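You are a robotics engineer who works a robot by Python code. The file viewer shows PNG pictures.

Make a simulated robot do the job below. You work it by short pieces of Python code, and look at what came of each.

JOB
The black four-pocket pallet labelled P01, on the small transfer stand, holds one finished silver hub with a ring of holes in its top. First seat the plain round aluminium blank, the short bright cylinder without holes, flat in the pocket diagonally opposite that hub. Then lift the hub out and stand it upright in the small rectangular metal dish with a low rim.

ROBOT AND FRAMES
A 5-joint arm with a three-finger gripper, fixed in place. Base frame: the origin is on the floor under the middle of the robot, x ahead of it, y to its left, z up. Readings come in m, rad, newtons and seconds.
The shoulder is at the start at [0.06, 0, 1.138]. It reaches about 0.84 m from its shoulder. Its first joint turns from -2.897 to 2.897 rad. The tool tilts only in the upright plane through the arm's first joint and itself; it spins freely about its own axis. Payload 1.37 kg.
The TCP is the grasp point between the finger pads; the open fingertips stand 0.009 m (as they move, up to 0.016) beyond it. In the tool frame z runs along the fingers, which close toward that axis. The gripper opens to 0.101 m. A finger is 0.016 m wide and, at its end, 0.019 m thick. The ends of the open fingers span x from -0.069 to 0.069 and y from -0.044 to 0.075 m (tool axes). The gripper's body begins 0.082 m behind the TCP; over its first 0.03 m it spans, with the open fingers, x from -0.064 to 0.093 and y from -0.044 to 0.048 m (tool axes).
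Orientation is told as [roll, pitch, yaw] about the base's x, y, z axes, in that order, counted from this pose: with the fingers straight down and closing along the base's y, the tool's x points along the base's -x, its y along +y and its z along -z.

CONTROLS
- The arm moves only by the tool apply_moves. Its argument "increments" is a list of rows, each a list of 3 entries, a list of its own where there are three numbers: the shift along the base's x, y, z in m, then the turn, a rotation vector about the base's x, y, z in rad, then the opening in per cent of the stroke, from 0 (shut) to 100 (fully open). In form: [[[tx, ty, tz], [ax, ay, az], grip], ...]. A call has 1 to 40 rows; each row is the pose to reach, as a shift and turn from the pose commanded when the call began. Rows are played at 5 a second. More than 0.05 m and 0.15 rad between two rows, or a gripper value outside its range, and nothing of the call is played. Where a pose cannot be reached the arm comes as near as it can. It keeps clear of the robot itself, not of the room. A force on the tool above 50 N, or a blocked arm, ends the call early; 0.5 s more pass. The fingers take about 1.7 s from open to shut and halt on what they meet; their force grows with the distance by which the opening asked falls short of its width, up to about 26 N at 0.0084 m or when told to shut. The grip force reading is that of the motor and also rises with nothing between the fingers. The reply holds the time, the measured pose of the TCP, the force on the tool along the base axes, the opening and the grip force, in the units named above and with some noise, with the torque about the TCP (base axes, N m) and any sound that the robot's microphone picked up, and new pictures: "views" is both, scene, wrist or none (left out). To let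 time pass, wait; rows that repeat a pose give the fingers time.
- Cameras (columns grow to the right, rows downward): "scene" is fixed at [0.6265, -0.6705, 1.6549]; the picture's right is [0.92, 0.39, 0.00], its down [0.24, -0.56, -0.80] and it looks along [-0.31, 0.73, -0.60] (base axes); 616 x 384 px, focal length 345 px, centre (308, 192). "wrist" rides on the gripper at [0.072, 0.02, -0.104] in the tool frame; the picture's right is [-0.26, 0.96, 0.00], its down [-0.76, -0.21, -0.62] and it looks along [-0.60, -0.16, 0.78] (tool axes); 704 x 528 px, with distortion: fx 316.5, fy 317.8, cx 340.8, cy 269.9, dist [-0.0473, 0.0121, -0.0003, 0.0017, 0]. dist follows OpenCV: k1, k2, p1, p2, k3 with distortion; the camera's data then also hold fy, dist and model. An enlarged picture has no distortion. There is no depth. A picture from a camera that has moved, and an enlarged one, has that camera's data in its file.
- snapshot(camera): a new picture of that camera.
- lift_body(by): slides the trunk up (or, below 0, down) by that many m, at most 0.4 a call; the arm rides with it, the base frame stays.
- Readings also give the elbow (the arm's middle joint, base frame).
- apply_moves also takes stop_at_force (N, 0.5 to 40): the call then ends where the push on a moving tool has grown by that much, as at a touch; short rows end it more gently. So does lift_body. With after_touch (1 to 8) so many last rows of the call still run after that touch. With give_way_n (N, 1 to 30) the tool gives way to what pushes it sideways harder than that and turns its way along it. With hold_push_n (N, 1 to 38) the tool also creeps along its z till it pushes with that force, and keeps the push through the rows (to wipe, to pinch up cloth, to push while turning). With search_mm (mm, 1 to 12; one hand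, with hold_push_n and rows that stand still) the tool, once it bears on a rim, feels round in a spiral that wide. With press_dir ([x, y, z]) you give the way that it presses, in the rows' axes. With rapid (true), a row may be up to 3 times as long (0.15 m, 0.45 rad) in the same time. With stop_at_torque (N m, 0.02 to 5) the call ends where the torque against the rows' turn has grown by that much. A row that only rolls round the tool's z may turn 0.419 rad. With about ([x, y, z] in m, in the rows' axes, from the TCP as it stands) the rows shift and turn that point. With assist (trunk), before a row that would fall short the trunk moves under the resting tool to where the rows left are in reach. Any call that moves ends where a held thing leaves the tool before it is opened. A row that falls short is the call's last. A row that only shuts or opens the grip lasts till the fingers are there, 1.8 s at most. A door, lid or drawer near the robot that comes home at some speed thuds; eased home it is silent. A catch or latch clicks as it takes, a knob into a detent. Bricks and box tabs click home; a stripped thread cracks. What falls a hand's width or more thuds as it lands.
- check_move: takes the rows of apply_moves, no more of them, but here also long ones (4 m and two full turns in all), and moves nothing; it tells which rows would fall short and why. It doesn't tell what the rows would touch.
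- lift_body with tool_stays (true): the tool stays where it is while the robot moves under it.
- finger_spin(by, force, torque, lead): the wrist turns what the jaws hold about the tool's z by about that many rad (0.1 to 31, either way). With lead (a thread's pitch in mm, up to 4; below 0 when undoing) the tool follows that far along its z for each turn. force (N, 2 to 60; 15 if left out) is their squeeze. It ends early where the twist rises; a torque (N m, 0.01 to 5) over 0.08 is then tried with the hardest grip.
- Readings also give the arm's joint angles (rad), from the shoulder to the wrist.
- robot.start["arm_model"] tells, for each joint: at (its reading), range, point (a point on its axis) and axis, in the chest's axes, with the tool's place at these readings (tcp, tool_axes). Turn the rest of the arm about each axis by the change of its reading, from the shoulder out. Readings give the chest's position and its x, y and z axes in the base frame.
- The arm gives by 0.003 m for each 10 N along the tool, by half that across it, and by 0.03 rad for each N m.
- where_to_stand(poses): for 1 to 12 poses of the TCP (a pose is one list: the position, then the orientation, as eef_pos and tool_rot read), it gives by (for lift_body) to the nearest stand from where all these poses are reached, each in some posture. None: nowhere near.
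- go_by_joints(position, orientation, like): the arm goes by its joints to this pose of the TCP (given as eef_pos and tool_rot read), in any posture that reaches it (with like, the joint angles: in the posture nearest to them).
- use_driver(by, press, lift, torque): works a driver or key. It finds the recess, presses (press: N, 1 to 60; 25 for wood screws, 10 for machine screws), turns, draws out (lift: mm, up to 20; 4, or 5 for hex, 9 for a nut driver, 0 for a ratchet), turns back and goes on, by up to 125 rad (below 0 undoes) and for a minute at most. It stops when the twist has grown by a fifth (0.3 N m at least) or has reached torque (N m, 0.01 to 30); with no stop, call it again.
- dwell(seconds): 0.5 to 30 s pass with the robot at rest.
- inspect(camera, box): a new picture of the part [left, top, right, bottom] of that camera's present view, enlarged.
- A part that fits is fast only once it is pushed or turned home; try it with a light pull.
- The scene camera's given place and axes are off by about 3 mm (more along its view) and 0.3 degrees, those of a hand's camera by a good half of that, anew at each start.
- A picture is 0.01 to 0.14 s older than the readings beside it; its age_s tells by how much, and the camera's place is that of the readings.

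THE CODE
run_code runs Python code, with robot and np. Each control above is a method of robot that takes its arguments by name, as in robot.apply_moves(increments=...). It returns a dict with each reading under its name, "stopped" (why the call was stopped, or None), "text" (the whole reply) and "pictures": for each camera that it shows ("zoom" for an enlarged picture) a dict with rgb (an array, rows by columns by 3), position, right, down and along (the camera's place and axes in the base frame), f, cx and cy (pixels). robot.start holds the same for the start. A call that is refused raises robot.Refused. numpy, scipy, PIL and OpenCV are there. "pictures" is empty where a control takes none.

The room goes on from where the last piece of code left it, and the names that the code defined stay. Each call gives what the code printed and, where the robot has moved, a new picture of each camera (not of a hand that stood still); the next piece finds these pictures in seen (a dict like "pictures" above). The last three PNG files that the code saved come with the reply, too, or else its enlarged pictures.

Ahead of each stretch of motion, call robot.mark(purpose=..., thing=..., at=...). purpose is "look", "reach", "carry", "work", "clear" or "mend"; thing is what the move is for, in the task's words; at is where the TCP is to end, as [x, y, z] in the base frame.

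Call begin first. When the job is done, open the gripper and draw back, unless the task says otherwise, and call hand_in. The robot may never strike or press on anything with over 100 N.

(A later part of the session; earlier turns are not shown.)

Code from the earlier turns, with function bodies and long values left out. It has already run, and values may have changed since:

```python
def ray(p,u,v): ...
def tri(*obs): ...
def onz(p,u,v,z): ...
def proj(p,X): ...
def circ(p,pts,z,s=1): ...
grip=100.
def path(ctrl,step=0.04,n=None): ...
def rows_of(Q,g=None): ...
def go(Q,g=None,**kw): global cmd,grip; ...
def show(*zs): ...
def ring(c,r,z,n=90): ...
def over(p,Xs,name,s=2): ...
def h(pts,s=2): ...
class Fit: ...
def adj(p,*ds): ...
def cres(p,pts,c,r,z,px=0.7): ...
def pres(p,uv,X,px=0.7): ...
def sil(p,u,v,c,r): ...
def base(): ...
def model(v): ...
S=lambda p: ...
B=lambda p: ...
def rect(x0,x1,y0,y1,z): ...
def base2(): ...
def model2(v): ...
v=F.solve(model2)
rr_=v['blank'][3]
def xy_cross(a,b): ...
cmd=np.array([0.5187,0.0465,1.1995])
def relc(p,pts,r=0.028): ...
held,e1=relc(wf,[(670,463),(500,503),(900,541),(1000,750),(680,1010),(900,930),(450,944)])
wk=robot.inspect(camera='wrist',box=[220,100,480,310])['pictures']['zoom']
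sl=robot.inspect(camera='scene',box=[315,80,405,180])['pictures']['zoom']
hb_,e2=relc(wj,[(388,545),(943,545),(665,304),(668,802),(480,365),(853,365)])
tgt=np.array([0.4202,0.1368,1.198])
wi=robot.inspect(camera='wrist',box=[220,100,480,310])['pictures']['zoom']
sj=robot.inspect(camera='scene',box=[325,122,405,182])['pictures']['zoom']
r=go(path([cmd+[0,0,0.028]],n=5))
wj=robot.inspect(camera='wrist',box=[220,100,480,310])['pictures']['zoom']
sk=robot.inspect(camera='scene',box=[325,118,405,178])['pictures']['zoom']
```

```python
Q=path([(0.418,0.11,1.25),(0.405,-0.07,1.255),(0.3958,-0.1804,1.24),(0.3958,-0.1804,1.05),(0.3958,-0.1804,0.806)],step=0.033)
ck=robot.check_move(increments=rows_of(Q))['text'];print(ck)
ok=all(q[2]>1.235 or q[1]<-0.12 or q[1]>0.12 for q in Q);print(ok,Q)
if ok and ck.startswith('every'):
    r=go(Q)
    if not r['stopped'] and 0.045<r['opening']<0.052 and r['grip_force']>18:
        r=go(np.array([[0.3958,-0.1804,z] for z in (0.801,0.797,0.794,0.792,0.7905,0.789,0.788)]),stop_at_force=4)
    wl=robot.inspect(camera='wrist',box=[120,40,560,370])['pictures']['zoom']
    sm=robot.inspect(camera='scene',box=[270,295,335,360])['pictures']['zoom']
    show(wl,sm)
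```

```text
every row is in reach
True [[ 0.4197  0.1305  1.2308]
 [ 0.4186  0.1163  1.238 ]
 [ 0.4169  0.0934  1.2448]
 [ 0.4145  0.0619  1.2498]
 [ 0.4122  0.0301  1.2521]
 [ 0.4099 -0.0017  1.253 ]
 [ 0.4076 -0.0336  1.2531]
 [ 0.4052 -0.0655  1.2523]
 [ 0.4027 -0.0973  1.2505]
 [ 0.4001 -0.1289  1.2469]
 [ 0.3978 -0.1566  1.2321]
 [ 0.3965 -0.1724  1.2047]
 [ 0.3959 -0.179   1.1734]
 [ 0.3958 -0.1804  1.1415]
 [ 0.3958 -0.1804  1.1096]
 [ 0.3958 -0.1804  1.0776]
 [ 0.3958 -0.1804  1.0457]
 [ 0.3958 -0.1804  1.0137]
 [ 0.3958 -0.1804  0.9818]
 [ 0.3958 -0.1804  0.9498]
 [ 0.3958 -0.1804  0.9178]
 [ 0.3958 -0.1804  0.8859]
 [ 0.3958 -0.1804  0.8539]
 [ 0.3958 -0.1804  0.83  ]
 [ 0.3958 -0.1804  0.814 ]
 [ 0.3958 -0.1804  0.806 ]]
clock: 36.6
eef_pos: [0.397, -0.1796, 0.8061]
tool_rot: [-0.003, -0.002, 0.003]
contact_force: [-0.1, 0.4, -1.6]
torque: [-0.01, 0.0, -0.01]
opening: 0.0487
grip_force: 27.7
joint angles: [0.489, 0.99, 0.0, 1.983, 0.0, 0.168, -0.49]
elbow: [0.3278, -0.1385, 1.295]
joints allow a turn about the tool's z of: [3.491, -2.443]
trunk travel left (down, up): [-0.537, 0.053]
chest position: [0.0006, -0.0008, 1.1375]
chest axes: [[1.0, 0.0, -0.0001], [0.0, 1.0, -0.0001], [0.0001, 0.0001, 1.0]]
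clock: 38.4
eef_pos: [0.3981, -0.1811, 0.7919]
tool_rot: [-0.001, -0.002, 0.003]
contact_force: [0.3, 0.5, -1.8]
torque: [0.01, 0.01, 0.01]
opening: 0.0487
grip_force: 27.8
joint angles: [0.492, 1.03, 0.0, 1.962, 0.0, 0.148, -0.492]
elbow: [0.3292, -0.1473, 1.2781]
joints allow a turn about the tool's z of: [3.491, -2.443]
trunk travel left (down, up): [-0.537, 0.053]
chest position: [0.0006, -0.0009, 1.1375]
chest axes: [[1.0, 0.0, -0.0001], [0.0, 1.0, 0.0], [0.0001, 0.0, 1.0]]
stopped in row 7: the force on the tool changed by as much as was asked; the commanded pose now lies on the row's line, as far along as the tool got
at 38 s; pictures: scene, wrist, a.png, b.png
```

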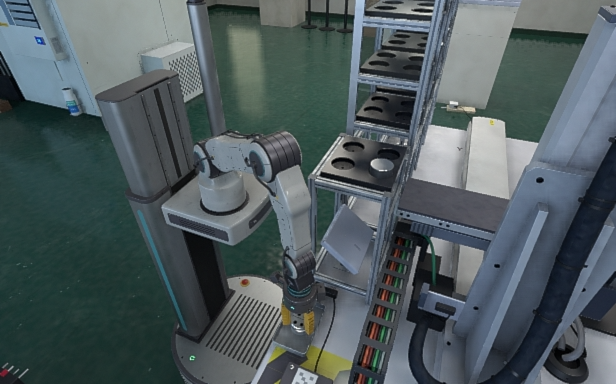

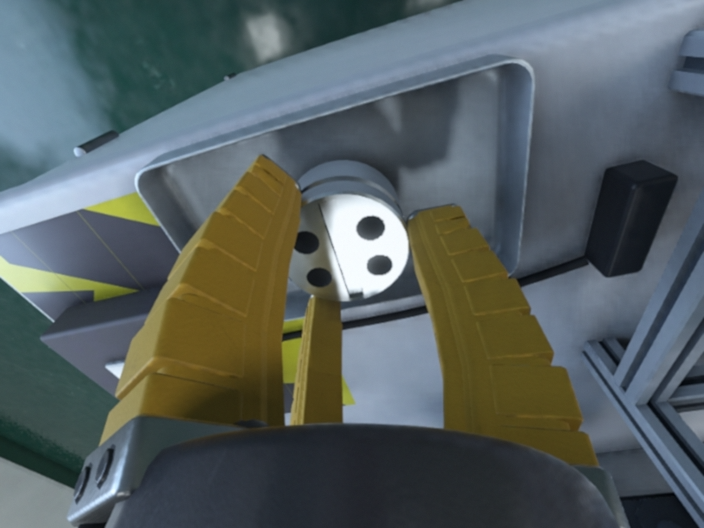

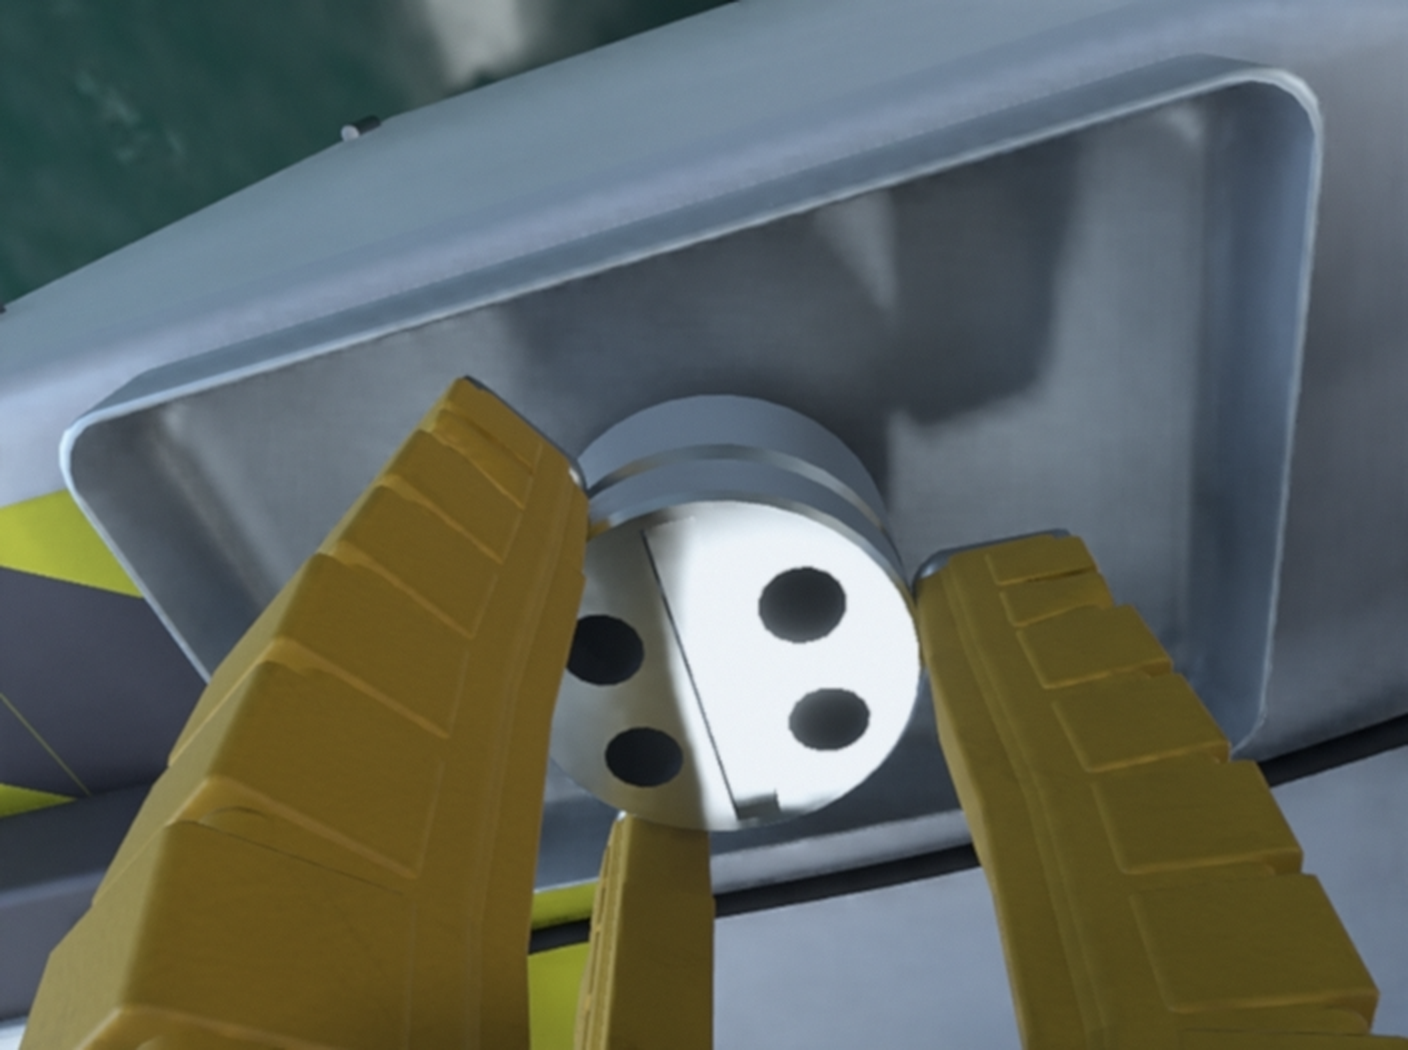

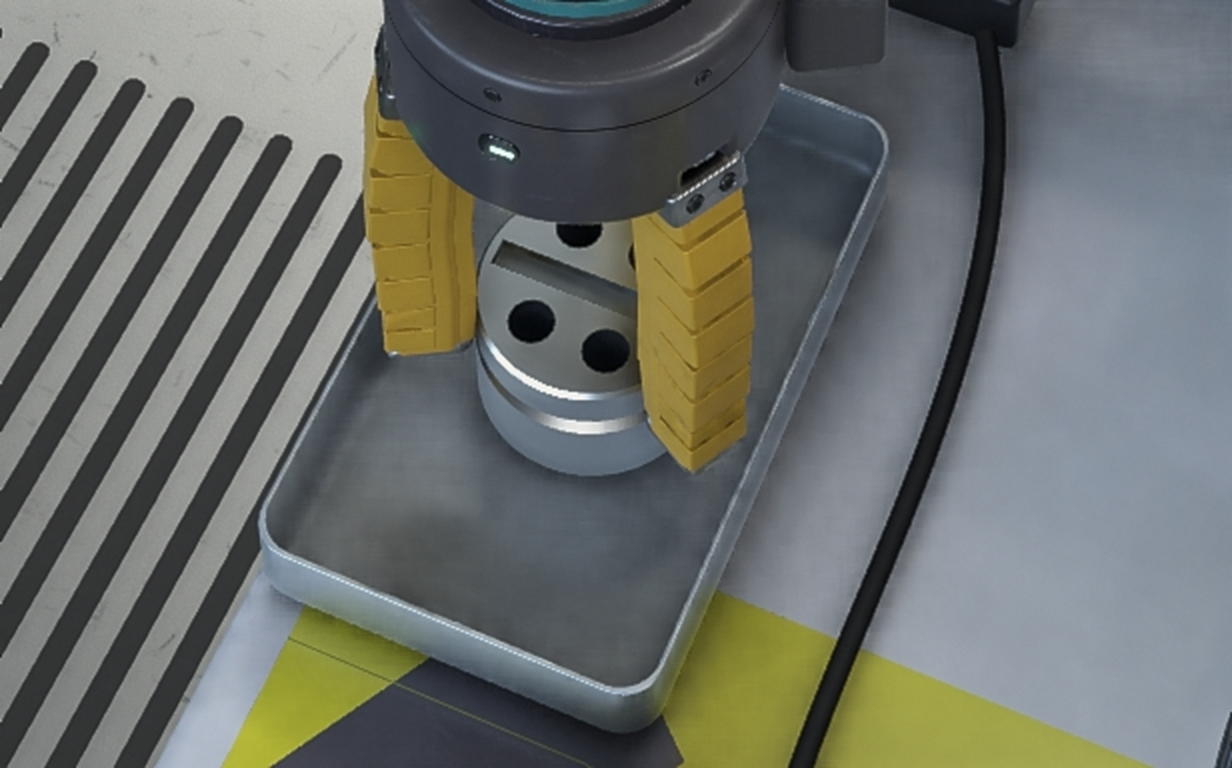

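```python
cmd=np.array([0.3965,-0.1806,0.7912])
robot.mark(purpose='clear',thing='silver hub',at=[0.3965,-0.1806,0.93])
r=go([cmd.copy()],66)
assert r['opening']>0.061
Q=path([(0.3965,-0.1806,0.93)],n=8)
r=go(Q,np.interp(np.arange(8),[1,4],[66,100]))
sn=robot.inspect(camera='scene',box=[270,295,335,360])['pictures']['zoom']
so=robot.inspect(camera='scene',box=[325,125,405,185])['pictures']['zoom']
over(S(sn),[rect(.3468,.4448,-.2595,-.1015,.775)],'a.png')
over(S(so),[ring(v['pb'],rr_,v['zf'][0]+v['hb'][0]-.001),ring(v['pb'],v['rp'][0],v['zp'][0])],'b.png')
```

```text
clock: 39.4
eef_pos: [0.3982, -0.181, 0.7918]
tool_rot: [-0.001, -0.002, 0.003]
contact_force: [1.0, -0.2, -0.2]
mean force: [-0.19, -0.01, -0.62]
torque: [0.0, -0.01, 0.04]
opening: 0.0654
grip_force: 2.3
joint angles: [0.492, 1.03, 0.0, 1.962, 0.0, 0.148, -0.492]
elbow: [0.3292, -0.1473, 1.2781]
joints allow a turn about the tool's z of: [3.491, -2.443]
trunk travel left (down, up): [-0.537, 0.053]
chest position: [0.0006, -0.0008, 1.1375]
chest axes: [[1.0, 0.0, 0.0], [0.0, 1.0, -0.0001], [0.0, 0.0001, 1.0]]
clock: 41.5
eef_pos: [0.3962, -0.1796, 0.93]
tool_rot: [-0.005, -0.007, 0.001]
contact_force: [-0.8, 0.7, -0.2]
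torque: [0.02, 0.02, 0.04]
opening: 0.0987
grip_force: 0.2
joint angles: [0.494, 0.649, 0.0, 2.035, 0.0, 0.452, -0.494]
elbow: [0.2658, -0.1118, 1.3826]
joints allow a turn about the tool's z of: [3.491, -2.443]
trunk travel left (down, up): [-0.537, 0.053]
chest position: [0.0004, -0.0007, 1.1375]
chest axes: [[1.0, 0.0, 0.0001], [0.0, 1.0, -0.0002], [-0.0001, 0.0002, 1.0]]
at 42 s; pictures: scene, wrist, a.png, b.png
```

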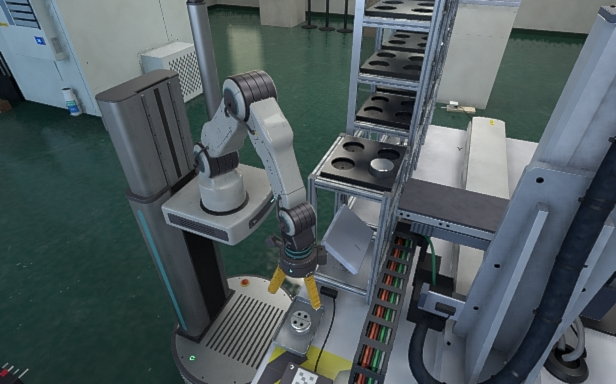

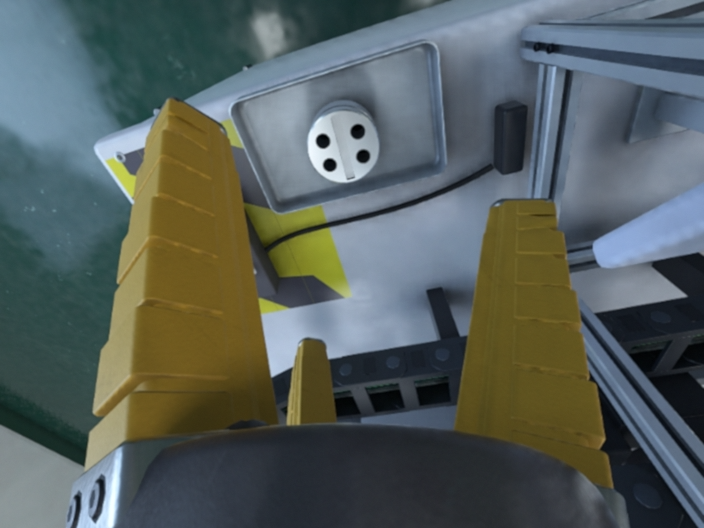

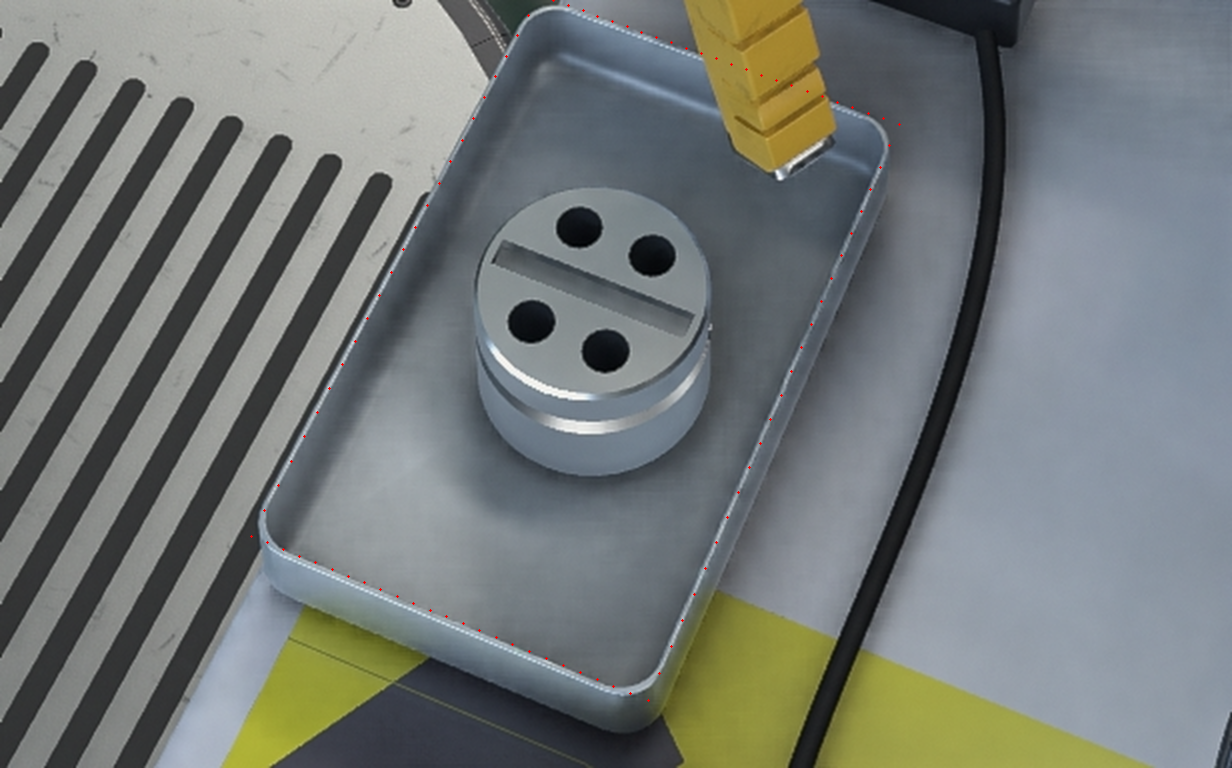

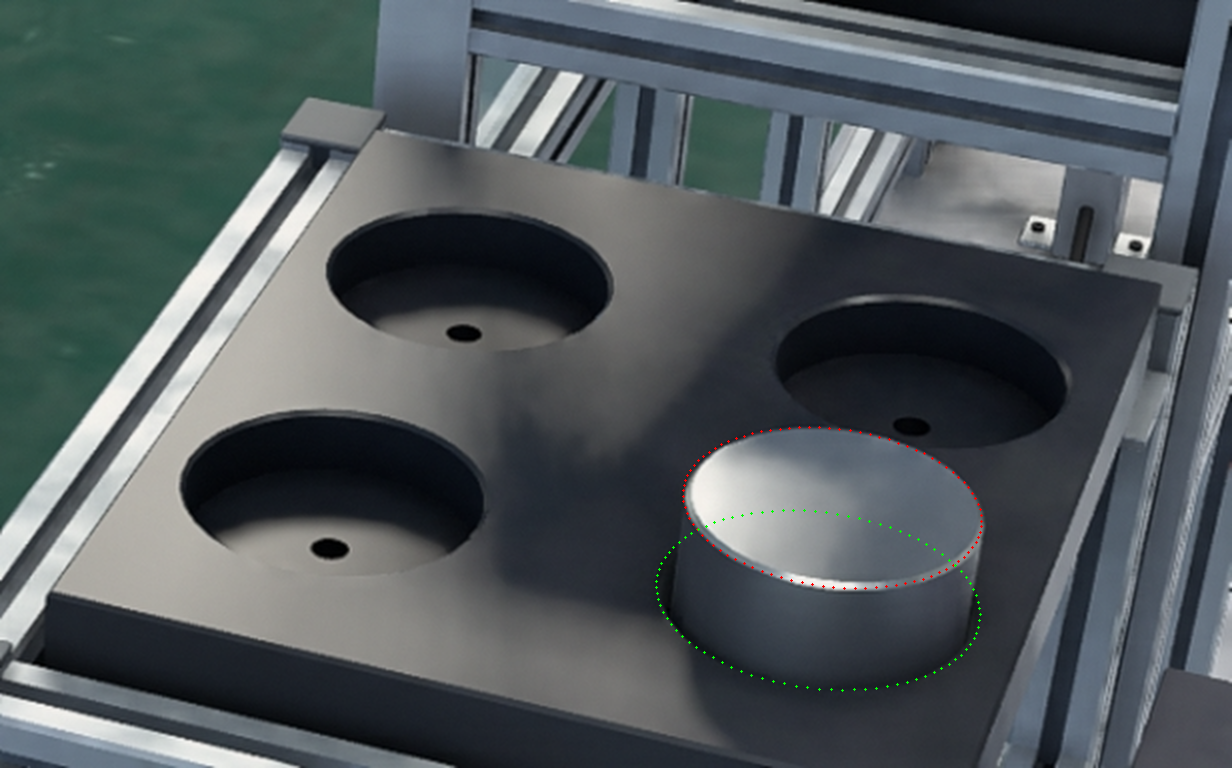

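Request:
hand_in()

```text
Handed in.
```

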